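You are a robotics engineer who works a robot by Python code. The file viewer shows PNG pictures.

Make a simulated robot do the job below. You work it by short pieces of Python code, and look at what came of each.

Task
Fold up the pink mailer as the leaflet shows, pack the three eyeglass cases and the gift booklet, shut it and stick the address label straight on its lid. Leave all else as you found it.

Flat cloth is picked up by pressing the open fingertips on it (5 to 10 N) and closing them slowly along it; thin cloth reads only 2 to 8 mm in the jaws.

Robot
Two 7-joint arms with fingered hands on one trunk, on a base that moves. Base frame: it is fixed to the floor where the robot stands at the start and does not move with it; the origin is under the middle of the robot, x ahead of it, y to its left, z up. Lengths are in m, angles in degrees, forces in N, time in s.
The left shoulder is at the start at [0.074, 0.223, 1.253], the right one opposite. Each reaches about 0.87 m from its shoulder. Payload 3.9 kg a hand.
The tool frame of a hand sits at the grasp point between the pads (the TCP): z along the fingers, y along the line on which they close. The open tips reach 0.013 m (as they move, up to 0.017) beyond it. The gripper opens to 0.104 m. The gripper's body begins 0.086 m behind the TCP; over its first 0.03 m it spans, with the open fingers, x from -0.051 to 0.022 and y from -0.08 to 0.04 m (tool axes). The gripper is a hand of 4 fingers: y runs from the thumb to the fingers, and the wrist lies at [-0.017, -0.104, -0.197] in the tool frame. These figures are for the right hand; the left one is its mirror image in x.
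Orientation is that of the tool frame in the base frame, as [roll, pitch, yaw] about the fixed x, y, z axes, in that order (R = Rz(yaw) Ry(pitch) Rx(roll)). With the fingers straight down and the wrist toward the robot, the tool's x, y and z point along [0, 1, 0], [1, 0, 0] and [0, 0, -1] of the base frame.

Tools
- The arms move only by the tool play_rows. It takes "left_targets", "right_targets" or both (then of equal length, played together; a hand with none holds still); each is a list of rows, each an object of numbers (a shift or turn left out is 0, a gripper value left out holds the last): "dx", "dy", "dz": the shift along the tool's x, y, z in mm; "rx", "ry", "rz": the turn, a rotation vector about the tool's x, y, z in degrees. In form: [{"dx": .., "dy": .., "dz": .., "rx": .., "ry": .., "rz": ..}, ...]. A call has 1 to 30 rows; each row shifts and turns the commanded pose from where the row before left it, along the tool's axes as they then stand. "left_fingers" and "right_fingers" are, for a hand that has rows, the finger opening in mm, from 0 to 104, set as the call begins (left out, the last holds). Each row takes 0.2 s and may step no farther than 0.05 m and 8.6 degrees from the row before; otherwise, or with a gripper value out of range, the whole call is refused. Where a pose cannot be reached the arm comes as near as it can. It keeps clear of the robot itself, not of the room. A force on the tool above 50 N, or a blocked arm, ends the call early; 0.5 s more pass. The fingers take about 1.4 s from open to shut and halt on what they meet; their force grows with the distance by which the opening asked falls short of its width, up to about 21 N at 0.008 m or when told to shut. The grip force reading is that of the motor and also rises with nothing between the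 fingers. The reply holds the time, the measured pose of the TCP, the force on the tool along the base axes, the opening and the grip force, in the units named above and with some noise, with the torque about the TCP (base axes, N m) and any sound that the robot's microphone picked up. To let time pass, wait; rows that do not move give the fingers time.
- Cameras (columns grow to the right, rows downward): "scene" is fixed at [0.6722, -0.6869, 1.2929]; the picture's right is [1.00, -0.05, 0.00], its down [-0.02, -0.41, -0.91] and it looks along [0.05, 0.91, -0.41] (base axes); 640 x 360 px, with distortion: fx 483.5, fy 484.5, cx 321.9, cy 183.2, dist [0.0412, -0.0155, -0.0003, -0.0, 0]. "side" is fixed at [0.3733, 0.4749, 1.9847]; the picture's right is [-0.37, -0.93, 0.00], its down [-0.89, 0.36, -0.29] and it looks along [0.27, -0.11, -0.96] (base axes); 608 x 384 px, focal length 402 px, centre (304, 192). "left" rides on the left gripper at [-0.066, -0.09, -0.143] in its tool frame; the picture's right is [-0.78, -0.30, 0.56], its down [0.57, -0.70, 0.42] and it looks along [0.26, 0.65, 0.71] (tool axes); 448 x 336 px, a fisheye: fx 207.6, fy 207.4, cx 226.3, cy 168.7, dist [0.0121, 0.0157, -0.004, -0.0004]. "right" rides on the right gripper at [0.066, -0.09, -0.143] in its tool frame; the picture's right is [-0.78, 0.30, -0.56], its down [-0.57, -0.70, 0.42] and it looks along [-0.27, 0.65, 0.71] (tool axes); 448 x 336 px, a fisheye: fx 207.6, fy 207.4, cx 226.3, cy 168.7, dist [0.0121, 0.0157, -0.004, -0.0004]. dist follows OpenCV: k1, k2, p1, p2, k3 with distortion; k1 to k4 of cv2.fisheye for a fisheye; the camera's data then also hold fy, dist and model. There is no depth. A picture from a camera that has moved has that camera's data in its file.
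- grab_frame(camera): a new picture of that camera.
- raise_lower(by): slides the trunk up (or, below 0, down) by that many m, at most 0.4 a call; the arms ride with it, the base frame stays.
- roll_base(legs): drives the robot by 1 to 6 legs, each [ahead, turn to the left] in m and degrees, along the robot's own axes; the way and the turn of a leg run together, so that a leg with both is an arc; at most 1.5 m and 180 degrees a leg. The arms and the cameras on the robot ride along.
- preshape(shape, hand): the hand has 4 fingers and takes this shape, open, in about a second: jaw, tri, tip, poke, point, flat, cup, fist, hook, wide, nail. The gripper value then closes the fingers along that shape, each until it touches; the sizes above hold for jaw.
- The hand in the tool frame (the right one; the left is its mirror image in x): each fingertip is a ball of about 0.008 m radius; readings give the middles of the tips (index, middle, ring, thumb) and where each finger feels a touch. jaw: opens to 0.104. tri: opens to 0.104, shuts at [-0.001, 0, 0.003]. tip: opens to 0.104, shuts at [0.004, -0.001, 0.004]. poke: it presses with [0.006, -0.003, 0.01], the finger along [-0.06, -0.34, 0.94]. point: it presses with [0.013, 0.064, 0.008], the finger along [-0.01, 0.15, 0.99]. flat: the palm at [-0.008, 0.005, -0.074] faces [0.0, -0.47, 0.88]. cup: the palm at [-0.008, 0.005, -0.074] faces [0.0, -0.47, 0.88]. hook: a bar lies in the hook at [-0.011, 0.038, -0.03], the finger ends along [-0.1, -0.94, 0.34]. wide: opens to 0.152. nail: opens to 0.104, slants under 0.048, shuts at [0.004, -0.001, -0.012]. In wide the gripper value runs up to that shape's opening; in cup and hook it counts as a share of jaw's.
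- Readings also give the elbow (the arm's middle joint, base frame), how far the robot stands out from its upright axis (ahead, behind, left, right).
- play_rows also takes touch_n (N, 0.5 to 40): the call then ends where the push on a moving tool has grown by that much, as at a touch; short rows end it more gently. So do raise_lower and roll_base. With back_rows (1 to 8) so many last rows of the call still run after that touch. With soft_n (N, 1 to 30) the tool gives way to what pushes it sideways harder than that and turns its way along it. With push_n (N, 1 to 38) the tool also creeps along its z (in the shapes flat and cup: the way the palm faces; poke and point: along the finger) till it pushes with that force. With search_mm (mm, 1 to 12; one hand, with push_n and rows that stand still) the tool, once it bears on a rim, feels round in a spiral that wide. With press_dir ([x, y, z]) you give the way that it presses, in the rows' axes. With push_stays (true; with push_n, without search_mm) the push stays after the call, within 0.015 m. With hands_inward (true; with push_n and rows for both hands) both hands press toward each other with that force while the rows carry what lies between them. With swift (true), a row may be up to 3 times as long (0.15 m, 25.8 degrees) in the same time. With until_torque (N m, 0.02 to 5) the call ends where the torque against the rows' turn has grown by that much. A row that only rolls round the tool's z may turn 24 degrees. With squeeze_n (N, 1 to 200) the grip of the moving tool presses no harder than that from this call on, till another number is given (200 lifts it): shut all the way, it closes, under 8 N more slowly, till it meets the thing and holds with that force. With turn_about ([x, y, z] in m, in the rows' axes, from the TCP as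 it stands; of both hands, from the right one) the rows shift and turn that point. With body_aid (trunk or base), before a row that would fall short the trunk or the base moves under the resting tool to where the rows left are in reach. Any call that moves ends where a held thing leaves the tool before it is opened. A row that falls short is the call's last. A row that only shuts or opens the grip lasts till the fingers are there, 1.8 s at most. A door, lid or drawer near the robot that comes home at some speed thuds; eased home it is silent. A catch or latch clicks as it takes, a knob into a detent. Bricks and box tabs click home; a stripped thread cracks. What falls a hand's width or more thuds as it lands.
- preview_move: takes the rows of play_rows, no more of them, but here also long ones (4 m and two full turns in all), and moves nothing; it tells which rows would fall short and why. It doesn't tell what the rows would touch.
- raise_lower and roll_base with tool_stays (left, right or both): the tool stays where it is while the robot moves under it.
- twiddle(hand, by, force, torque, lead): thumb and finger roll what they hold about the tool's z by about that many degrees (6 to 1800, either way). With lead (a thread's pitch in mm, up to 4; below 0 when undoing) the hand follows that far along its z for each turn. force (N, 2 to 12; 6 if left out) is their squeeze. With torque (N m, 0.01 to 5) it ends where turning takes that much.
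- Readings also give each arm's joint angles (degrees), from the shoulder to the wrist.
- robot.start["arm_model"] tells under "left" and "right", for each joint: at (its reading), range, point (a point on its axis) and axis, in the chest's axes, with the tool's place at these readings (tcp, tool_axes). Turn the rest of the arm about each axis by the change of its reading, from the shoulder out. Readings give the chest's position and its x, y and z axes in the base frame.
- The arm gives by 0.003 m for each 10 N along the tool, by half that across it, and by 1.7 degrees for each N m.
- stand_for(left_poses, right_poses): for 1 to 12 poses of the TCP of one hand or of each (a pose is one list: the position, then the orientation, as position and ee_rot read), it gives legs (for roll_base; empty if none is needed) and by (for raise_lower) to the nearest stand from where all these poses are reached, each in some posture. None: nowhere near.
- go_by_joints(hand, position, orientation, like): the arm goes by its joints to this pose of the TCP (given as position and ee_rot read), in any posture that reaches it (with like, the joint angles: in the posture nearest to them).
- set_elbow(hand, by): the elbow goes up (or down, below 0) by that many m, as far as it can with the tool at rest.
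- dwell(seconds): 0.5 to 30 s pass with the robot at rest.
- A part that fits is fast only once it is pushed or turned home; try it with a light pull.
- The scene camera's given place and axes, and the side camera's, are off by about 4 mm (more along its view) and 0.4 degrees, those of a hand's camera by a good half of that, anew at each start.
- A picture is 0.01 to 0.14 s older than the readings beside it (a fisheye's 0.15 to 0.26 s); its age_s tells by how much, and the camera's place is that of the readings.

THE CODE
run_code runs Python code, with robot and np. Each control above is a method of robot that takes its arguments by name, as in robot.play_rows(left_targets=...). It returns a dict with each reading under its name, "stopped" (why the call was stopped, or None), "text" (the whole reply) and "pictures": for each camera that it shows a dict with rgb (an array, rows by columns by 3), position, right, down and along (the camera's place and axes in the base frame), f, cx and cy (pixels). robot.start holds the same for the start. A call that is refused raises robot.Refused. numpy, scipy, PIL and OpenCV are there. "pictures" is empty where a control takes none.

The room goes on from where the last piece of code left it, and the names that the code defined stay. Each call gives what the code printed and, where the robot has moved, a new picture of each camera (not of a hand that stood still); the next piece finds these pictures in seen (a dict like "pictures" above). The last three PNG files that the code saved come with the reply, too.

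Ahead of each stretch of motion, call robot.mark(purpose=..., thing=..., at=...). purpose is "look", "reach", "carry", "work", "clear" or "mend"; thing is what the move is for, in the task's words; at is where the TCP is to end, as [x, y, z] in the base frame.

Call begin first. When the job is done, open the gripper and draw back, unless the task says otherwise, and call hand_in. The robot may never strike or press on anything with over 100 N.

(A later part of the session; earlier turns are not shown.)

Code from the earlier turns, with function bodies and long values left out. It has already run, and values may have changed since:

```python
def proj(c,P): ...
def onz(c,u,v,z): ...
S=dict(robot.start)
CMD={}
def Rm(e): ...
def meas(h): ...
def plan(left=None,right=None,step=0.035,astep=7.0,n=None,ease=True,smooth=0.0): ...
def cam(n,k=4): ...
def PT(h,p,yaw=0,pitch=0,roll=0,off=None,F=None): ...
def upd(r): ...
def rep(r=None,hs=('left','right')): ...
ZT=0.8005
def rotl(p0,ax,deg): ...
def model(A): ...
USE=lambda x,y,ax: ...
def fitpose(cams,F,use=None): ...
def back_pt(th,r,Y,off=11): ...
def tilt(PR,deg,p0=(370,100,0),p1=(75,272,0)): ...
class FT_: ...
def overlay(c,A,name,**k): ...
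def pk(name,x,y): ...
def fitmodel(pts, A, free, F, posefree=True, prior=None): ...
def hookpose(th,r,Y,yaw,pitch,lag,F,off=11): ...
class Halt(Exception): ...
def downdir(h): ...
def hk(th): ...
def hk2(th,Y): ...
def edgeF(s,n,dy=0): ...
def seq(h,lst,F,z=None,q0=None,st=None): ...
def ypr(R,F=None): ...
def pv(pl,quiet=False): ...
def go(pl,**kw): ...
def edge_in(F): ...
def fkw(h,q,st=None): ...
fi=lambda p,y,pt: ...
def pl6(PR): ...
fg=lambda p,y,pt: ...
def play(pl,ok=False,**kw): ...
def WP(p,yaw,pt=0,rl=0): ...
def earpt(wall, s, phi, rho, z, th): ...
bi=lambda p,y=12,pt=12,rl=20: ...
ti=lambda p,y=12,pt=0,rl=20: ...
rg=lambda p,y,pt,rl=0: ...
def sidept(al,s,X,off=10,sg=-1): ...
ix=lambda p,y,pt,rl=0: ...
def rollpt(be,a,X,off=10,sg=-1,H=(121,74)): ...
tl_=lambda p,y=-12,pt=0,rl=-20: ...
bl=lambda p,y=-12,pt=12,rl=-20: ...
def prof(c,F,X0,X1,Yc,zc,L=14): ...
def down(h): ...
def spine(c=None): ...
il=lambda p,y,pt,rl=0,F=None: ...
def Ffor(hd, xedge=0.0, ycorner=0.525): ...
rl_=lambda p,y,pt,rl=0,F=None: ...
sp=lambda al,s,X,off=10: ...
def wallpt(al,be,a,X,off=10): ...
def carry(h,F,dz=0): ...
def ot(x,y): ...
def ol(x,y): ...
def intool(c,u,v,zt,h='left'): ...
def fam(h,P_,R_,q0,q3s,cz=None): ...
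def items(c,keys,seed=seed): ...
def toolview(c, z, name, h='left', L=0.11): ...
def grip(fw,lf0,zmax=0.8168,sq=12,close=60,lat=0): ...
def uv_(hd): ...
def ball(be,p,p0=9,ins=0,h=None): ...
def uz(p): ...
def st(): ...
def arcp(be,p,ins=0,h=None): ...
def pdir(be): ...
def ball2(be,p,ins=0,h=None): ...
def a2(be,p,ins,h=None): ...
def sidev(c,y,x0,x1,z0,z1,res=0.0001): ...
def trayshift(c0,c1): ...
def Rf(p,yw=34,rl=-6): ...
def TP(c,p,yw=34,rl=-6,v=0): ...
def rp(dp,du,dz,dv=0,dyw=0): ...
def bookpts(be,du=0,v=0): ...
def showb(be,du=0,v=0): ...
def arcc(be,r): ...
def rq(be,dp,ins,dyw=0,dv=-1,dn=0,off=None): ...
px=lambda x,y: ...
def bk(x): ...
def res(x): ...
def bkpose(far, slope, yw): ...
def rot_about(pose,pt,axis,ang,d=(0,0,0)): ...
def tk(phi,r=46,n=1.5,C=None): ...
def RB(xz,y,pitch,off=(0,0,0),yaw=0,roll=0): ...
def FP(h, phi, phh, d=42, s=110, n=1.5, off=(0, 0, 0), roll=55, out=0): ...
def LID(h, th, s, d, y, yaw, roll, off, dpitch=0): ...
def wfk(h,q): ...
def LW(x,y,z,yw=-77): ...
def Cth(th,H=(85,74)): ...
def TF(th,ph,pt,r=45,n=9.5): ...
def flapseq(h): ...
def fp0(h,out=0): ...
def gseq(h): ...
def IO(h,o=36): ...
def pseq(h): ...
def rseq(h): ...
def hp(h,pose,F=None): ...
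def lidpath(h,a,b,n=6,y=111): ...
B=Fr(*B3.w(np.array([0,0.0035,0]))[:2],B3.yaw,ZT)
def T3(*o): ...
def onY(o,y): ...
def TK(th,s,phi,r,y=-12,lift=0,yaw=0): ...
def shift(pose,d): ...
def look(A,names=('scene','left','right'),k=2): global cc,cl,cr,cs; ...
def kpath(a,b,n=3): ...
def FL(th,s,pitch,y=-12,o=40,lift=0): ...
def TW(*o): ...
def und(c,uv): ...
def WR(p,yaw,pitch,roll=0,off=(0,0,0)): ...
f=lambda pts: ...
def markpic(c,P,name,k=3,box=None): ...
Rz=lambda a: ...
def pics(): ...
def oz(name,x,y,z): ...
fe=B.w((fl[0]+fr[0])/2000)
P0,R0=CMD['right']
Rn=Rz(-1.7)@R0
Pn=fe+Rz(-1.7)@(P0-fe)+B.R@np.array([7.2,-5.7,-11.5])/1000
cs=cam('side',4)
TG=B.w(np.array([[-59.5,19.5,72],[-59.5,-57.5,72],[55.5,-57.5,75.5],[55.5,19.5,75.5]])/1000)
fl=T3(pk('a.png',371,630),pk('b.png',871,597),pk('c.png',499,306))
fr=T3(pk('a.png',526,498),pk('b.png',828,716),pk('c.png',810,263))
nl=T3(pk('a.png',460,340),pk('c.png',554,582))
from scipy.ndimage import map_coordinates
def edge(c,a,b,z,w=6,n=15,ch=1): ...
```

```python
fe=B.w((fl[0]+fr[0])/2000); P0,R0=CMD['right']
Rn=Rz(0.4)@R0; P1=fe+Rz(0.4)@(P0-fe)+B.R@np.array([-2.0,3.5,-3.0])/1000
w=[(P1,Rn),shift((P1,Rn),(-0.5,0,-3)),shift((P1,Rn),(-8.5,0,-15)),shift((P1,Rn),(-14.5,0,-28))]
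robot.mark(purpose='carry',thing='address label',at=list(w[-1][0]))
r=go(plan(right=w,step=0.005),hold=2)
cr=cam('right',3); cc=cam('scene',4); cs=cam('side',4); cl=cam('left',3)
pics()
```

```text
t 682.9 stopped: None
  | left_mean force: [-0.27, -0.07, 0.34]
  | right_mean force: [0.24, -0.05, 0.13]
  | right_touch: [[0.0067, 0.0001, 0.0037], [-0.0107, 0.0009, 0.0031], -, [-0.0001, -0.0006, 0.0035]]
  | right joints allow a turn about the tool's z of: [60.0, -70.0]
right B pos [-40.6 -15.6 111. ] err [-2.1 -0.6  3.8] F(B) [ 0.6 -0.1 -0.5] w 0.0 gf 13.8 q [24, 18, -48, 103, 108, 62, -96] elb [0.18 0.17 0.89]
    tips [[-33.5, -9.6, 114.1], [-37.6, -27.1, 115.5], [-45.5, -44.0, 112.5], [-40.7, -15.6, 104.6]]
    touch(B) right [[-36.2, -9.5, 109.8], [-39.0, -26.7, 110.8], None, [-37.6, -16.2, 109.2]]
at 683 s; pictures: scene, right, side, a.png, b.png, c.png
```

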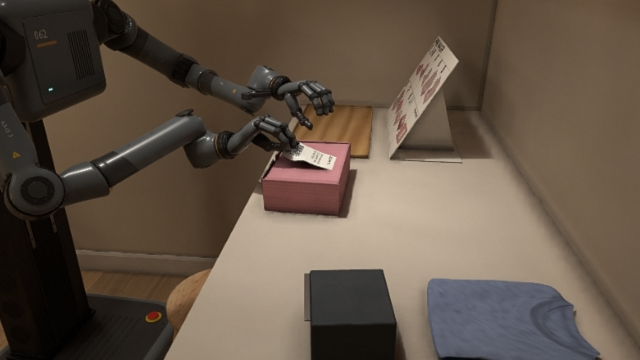

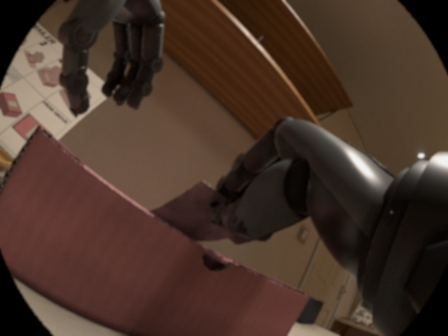

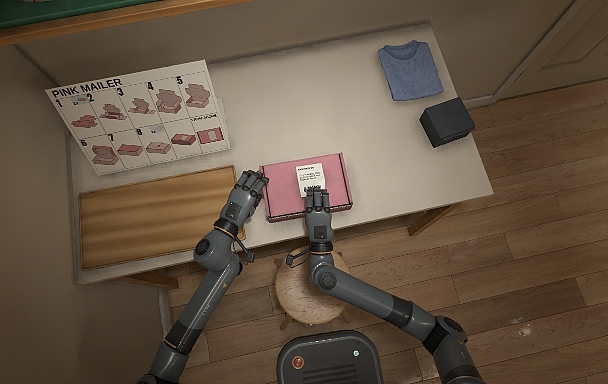

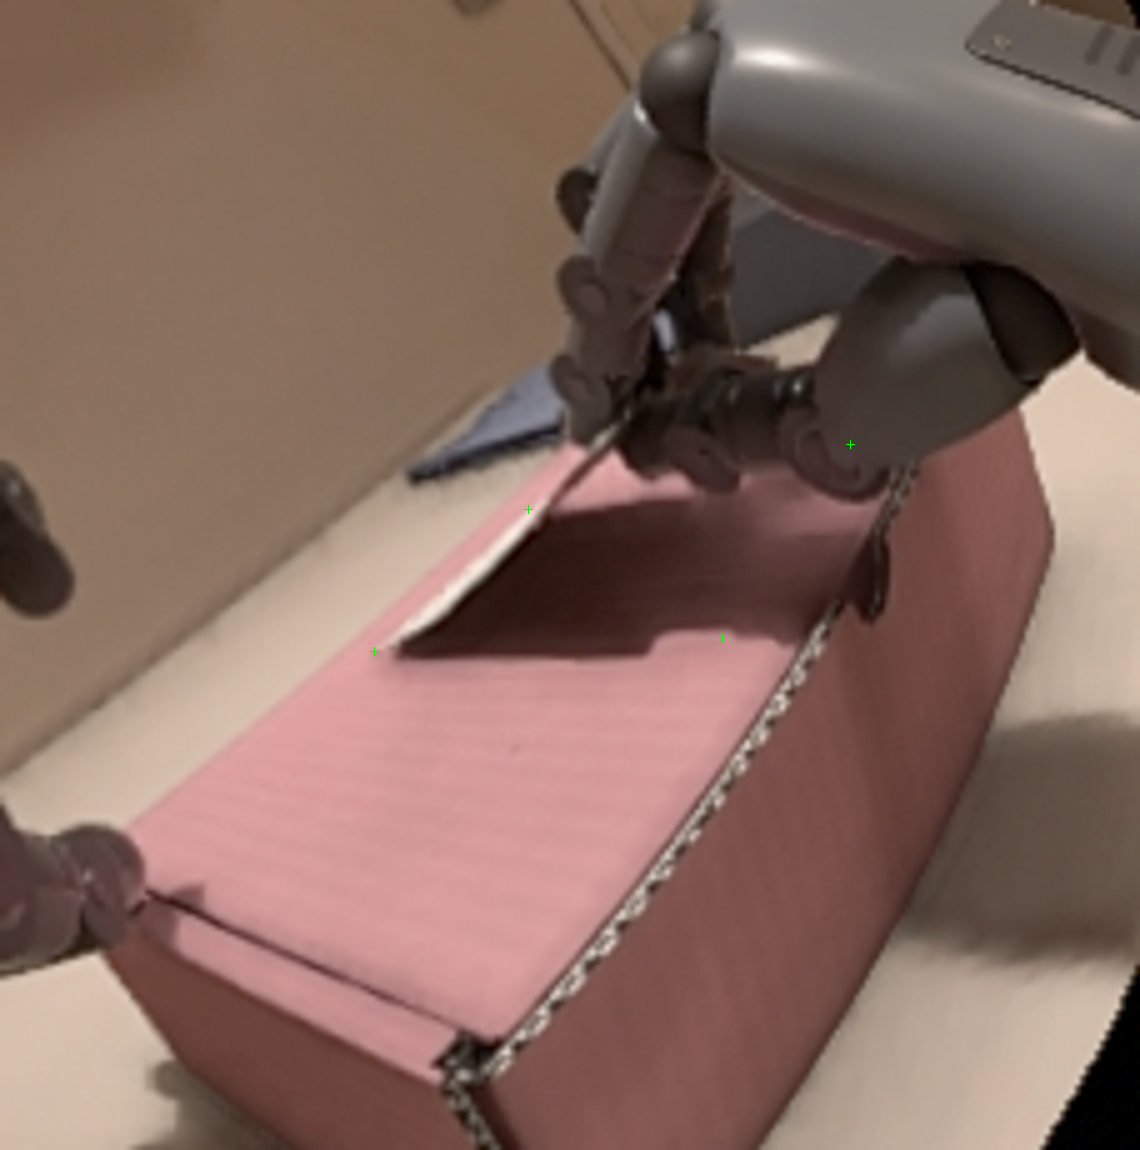

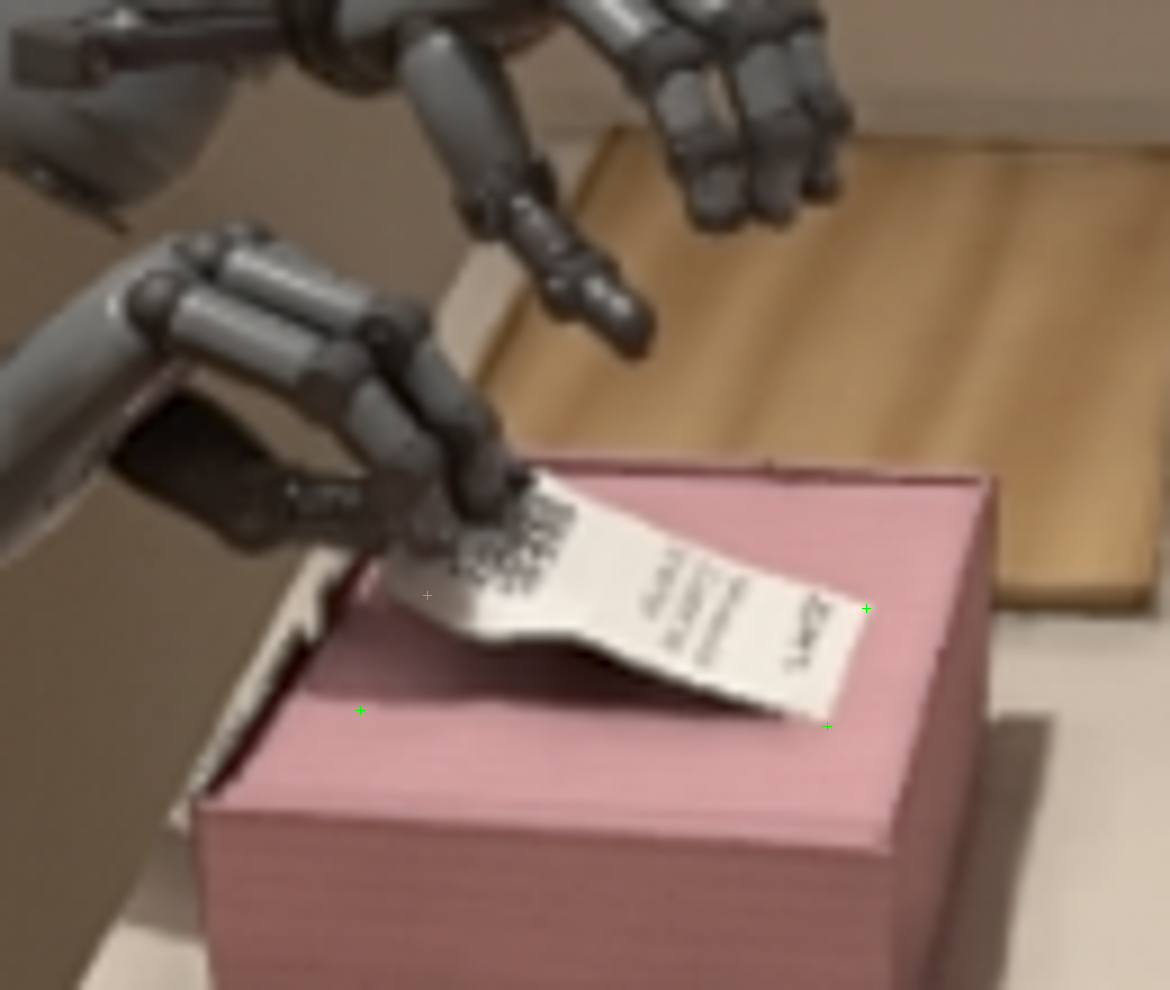

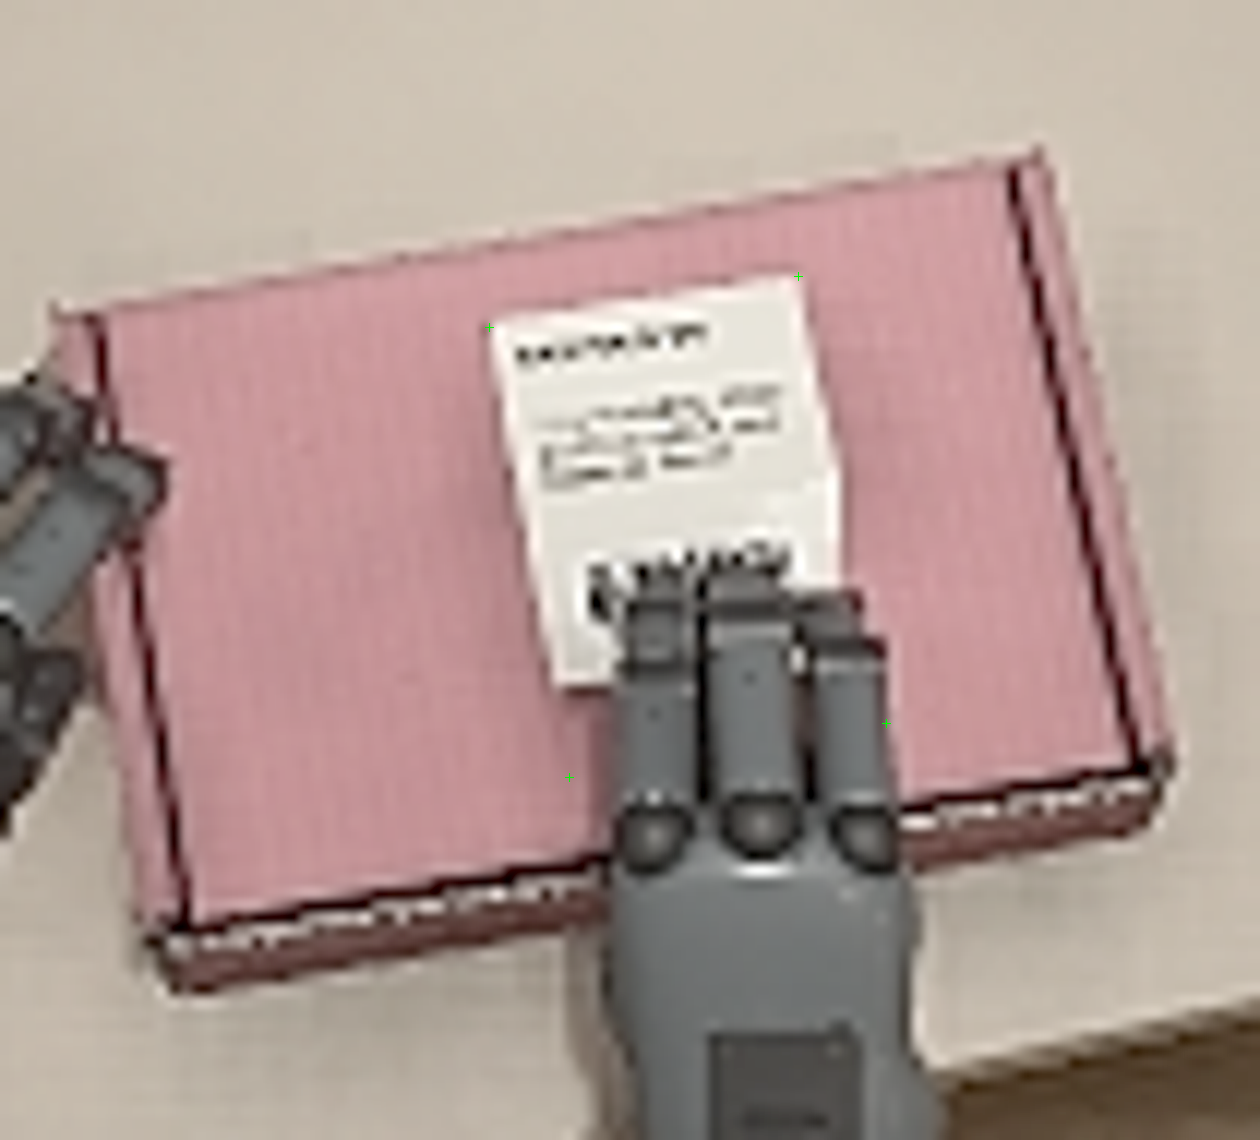

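```python
print(edge(cs,(56,18),(56,-57),76,w=5), edge(cs,(52,19.5),(15,19.5),80,w=5,n=8))
robot.mark(purpose='reach',thing='address label',at=list(B.w(np.array([0.0,0.07,0.11]))))
r=upd(robot.preshape(shape='flat',hand='left')); rep(r,('left',))
print(np.array(S['left_fingertips'])*1000)
```

```text
(array([ 56. , -19.5]), -90.85) (array([33.5, 19.8]), 179.81)
t 683.8 stopped: None
  | right_touch: [[0.0068, 0.0005, 0.0035], [-0.0109, 0.0005, 0.003], -, [0.0011, -0.0001, 0.0021]]
left B pos [ -9.9 123.7 132.3] err [ 0.5 -1.3  0.3] F(B) [-0.3 -0.2  0.6] w 0.0961 gf 0.0 q [22, 52, -36, 102, 2, -4, 57] elb [0.33 0.86 0.97]
    tips [[22.2, 88.6, 217.7], [46.7, 105.3, 213.5], [55.2, 132.2, 212.6], [-31.6, 91.2, 205.5]]
[[-16.3  93.9 -21.9]
 [ 11.8  99.2 -12.9]
 [ 38.6  94.1 -20.1]
 [-44.4  52.9 -46. ]]
at 684 s; pictures: scene, left, side
```

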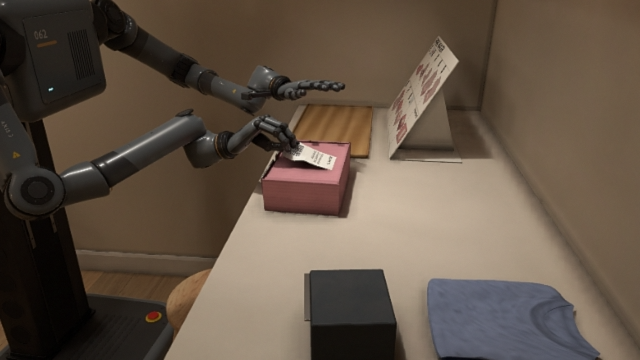

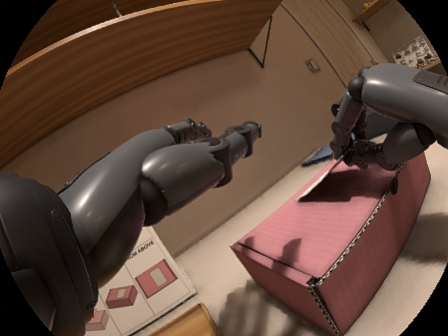

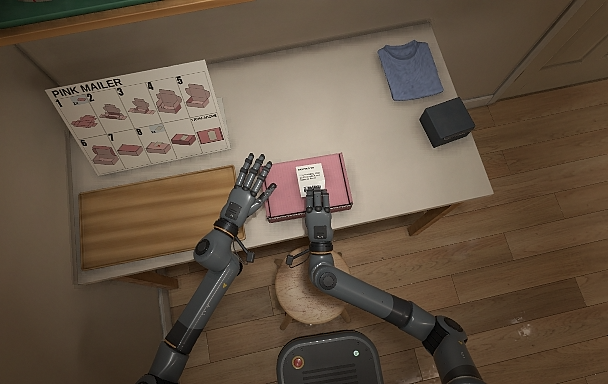

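```python
FT=np.array(S['left_fingertips']); MID=FT[1]
def FM(x,y,z,yaw,slope,roll=0): return PT('left',(x,y,z),yaw,28-slope,roll,off=MID)
w=[FM(50,20,135,-55,18,-10),FM(49,-17,100,-72,32,-4),FM(49,-19,80,-72,32,-4)]
pl=plan(left=w,smooth=0.4); print(pv(pl)); seq('left',w,B,q0=S['left_joint angles'])
for P,R in pl['left']: print([(B.b(P+R@o)*1000).round() for o in FT],hp('left',(P,R))['cam'])
print(hp('right',CMD['right']))
seq('left',[FM(50,-12,84,-10,10),FM(-62,-12,80,-10,10),FM(50,-12,84,-20,10),FM(-62,-12,80,-20,10)],B,q0=S['left_joint angles'])
```

```text
12 rows; every row is in reach
True
l [-19.  89. 108.] q [ 46.  41. -30.  88.  79. -65. -14.] 0.0 0.0 elb [0.42 0.78 1.01]
l [ 7. 74. 95.] q [ 63.  30. -38.  63.  81. -79. -36.] 0.0 0.0 elb [0.46 0.7  1.06]
l [ 7. 72. 75.] q [ 62.  29. -39.  62.  81. -77. -37.] 0.0 0.0 elb [0.45 0.69 1.05]
[array([ 23.,  84., 213.]), array([ 48., 100., 208.]), array([ 57., 127., 208.]), array([-31.,  88., 203.])] [-181.  171.  172.]
[array([ 26.,  71., 204.]), array([ 51.,  86., 198.]), array([ 62., 112., 199.]), array([-28.,  80., 199.])] [-175.  172.  185.]
[array([ 28.,  59., 195.]), array([ 53.,  73., 188.]), array([ 66.,  98., 189.]), array([-26.,  71., 194.])] [-167.  173.  197.]
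[array([ 29.,  47., 184.]), array([ 54.,  60., 176.]), array([ 68.,  84., 177.]), array([-24.,  62., 189.])] [-158.  172.  209.]
[array([ 28.,  35., 174.]), array([ 54.,  47., 164.]), array([ 70.,  71., 166.]), array([-23.,  53., 183.])] [-148.  169.  220.]
[array([ 27.,  24., 162.]), array([ 53.,  35., 152.]), array([ 70.,  57., 153.]), array([-22.,  44., 177.])] [-136.  165.  231.]
[array([ 25.,  13., 151.]), array([ 51.,  23., 139.]), array([ 70.,  44., 140.]), array([-21.,  35., 171.])] [-123.  159.  240.]
[array([ 24.,   3., 141.]), array([ 50.,  12., 129.]), array([ 71.,  31., 131.]), array([-20.,  27., 163.])] [-109.  153.  244.]
[array([ 24.,  -6., 131.]), array([ 50.,   1., 119.]), array([ 72.,  18., 123.]), array([-18.,  20., 156.])] [-96. 147. 245.]
[array([ 23., -15., 121.]), array([ 50.,  -9., 109.]), array([ 73.,   6., 114.]), array([-17.,  13., 147.])] [-82. 140. 247.]
[array([ 21., -21., 106.]), array([ 48., -17.,  94.]), array([ 73.,  -5., 100.]), array([-16.,   8., 134.])] [-71. 133. 242.]
[array([ 22., -23.,  91.]), array([ 49., -19.,  80.]), array([74., -6., 86.]), array([-15.,   6., 120.])] [-71. 131. 228.]
{'wrist': array([-259.,    0.,   77.]), 'cam': array([-192.,   74.,   72.]), 'thumbbase': array([-146.,    1.,   61.]), 'thumbbase2': array([-173.,    5.,   72.]), 'thumbIP': array([-65., -14.,  69.]), 'thumbMP': array([-100.,   -6.,   68.]), 'ringside': array([-130.,  -53.,  138.]), 'knuck': array([-79.,  -9., 170.]), 'tcp': array([-39., -15., 107.])}
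l [-41.  -8.  41.] q [ 36.  25. -52.  98.  -2. -65.  60.] 0.0 0.0 elb [0.37 0.72 0.93]
l [-153.   -8.   37.] q [ 24.  29. -57. 117. -12. -75.  64.] 0.0 0.0 elb [0.32 0.76 0.9 ]
l [-39.   8.  41.] q [ 36.  32. -51. 101.   8. -56.  52.] 0.0 0.0 elb [0.38 0.76 0.94]
l [-151.    8.   37.] q [ 23.  37. -55. 121.  -4. -65.  57.] 0.0 0.0 elb [0.33 0.8  0.92]
at 684 s; pictures: scene, side
```

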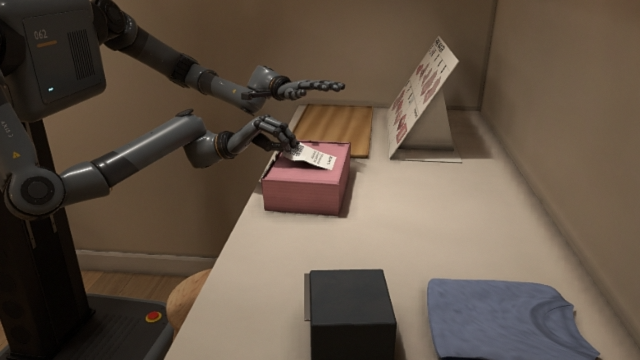

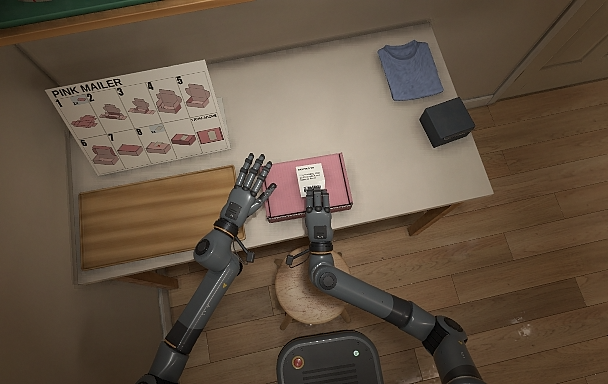

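```python
w=[FM(50,20,135,-58,19,-10),FM(49,-17,102,-77,34,-4),FM(49,-19,90,-77,34,-4)]
robot.mark(purpose='reach',thing='address label',at=list(w[-1][0]))
r=go(plan(left=w,smooth=0.4),hold=1)
robot.mark(purpose='work',thing='address label',at=list(FM(49,-19,80,-77,34,-4)[0]))
r=go(plan(left=[FM(49,-19,76,-77,34,-4)],step=0.003,ease=False),touch_n=3.5,ok=True)
cr=cam('right',2); cc=cam('scene',4); cs=cam('side',4); cl=cam('left',3)
def pics():
    markpic(cl,TG,'a.png',3); markpic(cc,TG,'b.png',9,(240,90,370,200)); markpic(cs,TG,'c.png',12,(255,140,360,235))
pics()
```

```text
t 686.8 stopped: None
  | right_touch: [[0.0069, 0.0002, 0.0034], [-0.0118, 0.0015, 0.0025], -, [-0.0009, -0.0002, 0.0028]]
  | left joints allow a turn about the tool's z of: [0.0, -50.0]
left B pos [14.4 73.7 88.9] err [-0.5 -2.1  0.5] F(B) [0.1 0.1 0.3] w 0.0 gf 0.1 q [94, 32, -128, 38, -5, 62, 100] elb [0.47 0.66 1.17]
    tips [[20.5, -23.7, 104.8], [49.0, -27.5, 95.5], [75.0, -13.7, 99.3], [-10.3, 5.5, 133.4]]
t 688.1 stopped: None
  | left_touch: [-, [0.0104, 0.1066, -0.0131], -, -]
  | right_touch: [[0.0072, 0.0, 0.003], [-0.0112, 0.001, 0.0024], -, [0.0, 0.0005, 0.0025]]
  | left joints allow a turn about the tool's z of: [0.0, -50.0]
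left B pos [16.8 74.9 74.7] err [ 2.  -0.8  0.3] F(B) [0.4 0.4 1.6] w 0.0 gf 0.1 q [90, 31, -124, 34, -8, 62, 100] elb [0.47 0.66 1.16]
    tips [[22.8, -22.5, 90.7], [52.1, -26.5, 82.8], [77.3, -12.5, 85.3], [-8.1, 6.9, 119.3]]
    touch(B) left [None, [50.9, -27.5, 76.3], None, None]
at 688 s; pictures: scene, left, side, a.png, b.png, c.png
```

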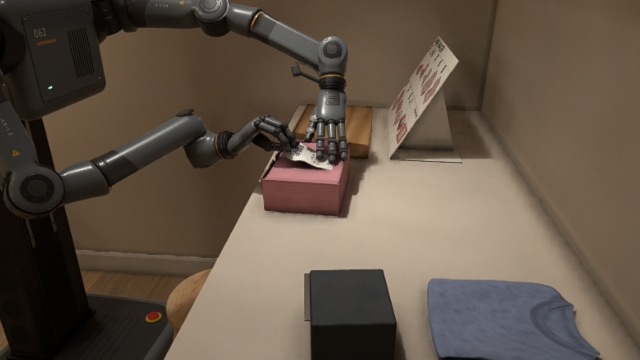

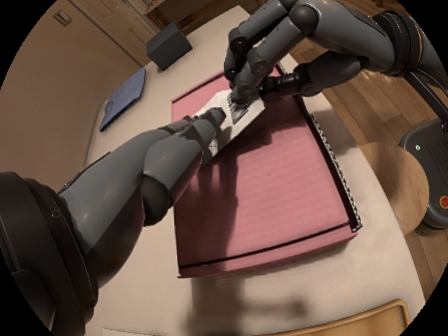

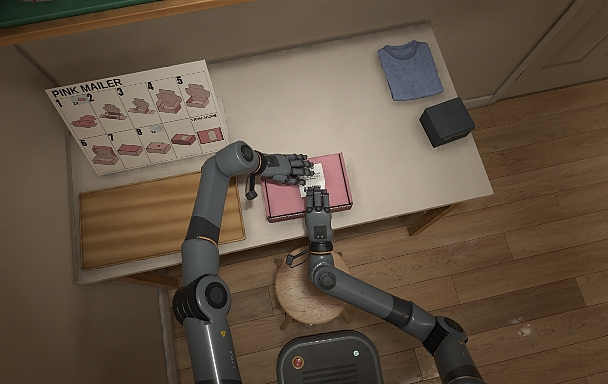

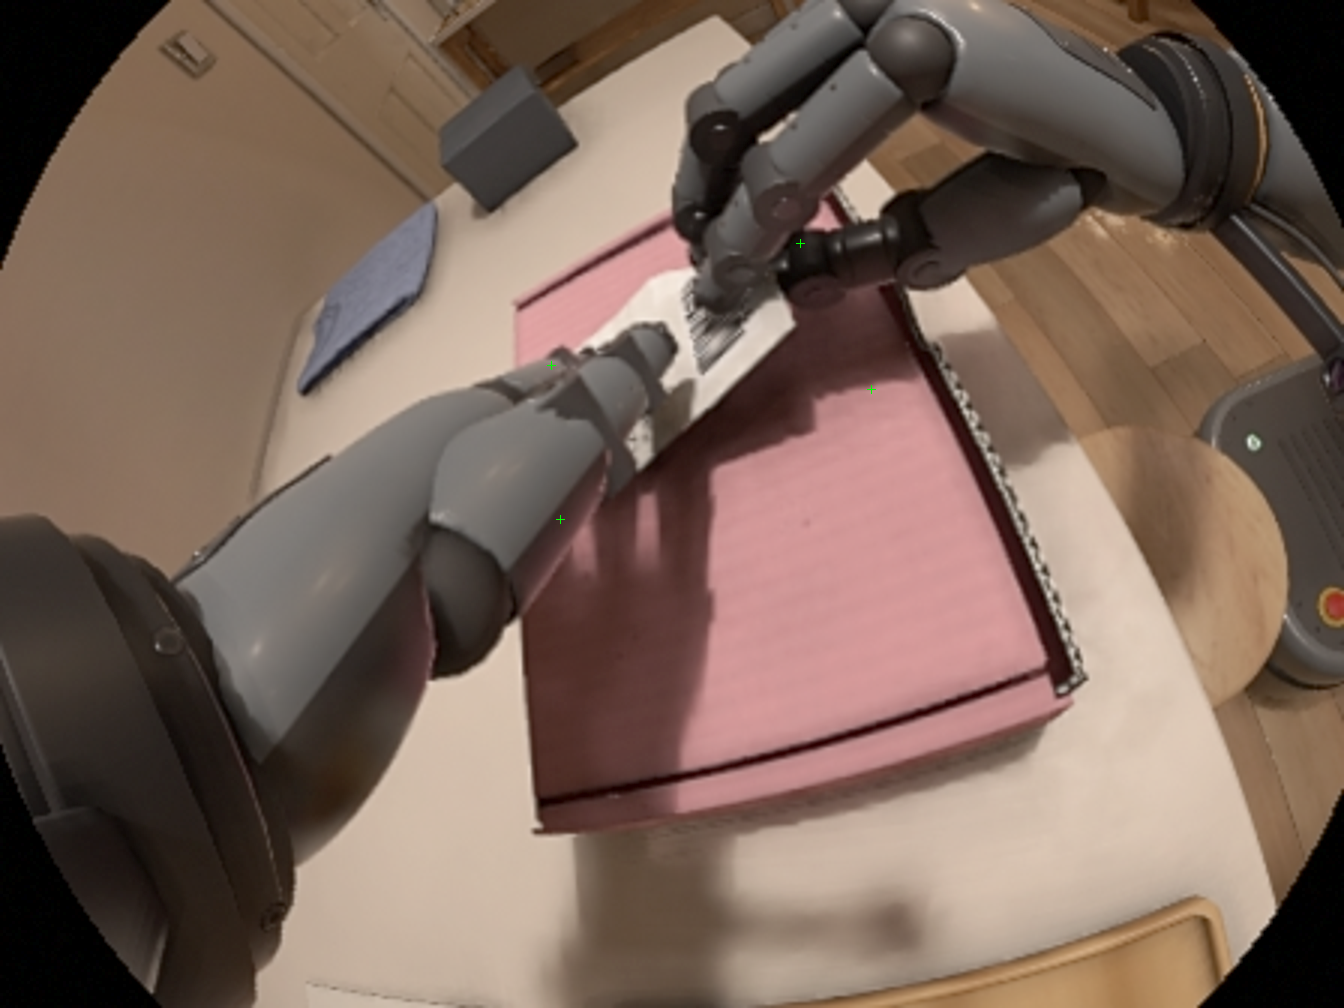

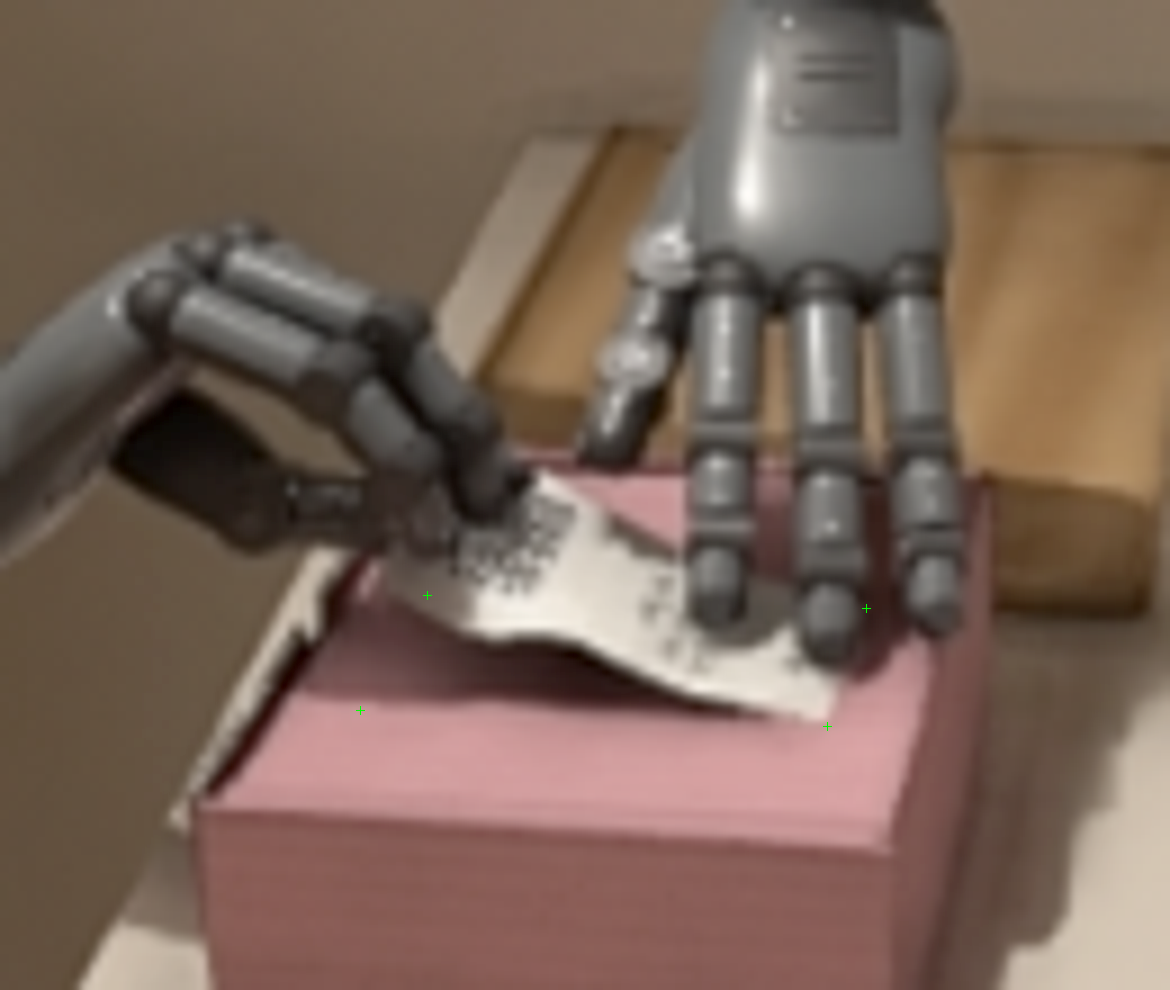

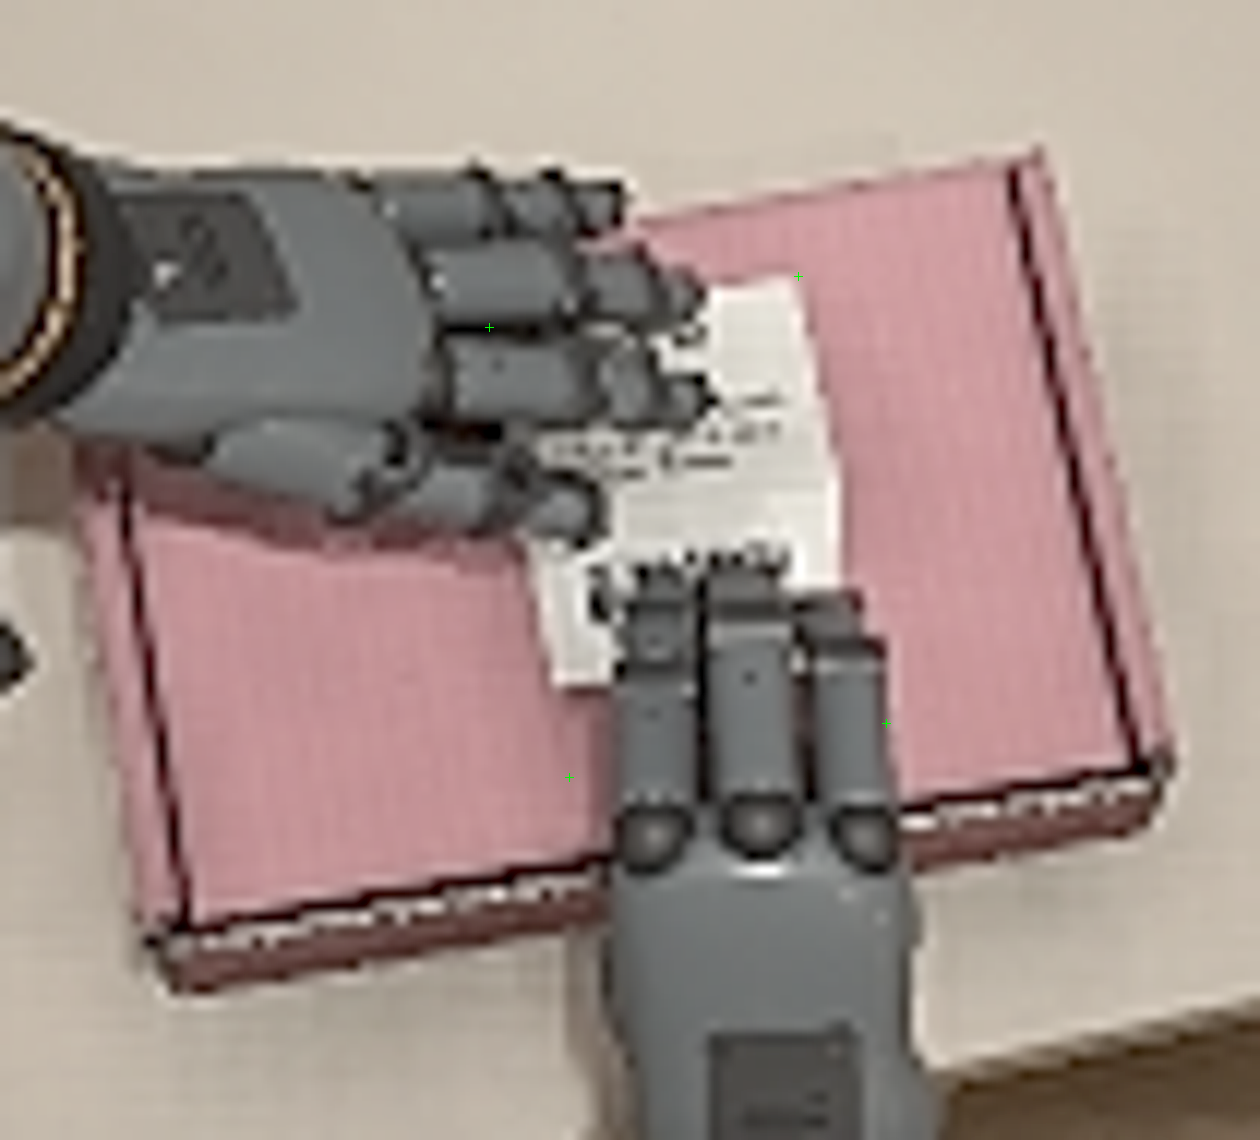

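```python
Lp=shift(CMD['left'],(-2,0,-3)); R0=CMD['right']
r=go({'left':[Lp,Lp]},show=False)
robot.mark(purpose='clear',thing='address label',at=list(shift(R0,(-50,0,2))[0]))
pl={'right':[R0,R0]+[shift(R0,(-d,0,d*0.04)) for d in (4,10,18,27,38,50)]}
r=go(pl,rf=14,hold=2,ok=True,squeeze_n=200); rep(r,('left',))
cr=cam('right',2); cc=cam('scene',4); cs=cam('side',4); cl=cam('left',3)
pics()
```

```text
t 693.0 stopped: None
  | left_mean force: [-1.07, 0.7, 2.78]
  | left_touch: [-, [0.0116, 0.1072, -0.0125], -, -]
  | right_mean force: [0.15, -0.12, -0.02]
  | right_touch: [-, -, -, [0.0007, -0.0088, 0.0037]]
  | right joints allow a turn about the tool's z of: [60.0, -70.0]
right B pos [-88.8 -17.  113.1] err [-0.3 -2.   3.9] F(B) [-0.3 -0.5  0.3] w 0.0141 gf 0.1 q [18, 21, -51, 112, 106, 66, -99] elb [0.15 0.15 0.88]
    tips [[-78.9, -9.6, 125.3], [-81.4, -28.5, 126.2], [-87.9, -48.2, 127.5], [-91.6, -16.3, 96.4]]
    touch(B) right [None, None, None, [-88.3, -16.4, 103.6]]
t 693.0 stopped: None
  | left_mean force: [-1.07, 0.7, 2.78]
  | left_touch: [-, [0.0116, 0.1072, -0.0125], -, -]
  | right_mean force: [0.15, -0.12, -0.02]
  | right_touch: [-, -, -, [0.0007, -0.0088, 0.0037]]
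  | right joints allow a turn about the tool's z of: [60.0, -70.0]
left B pos [14.6 75.3 72.7] err [ 1.7 -0.5  1.3] F(B) [-0.8  0.1  3.5] w 0.0 gf 0.1 q [91, 32, -124, 36, -9, 61, 100] elb [0.47 0.66 1.16]
    tips [[20.4, -22.0, 89.4], [49.7, -27.4, 81.4], [74.9, -12.2, 84.1], [-10.5, 7.5, 117.6]]
    touch(B) left [None, [49.7, -27.4, 74.3], None, None]
at 693 s; pictures: scene, right, side, a.png, b.png, c.png
```

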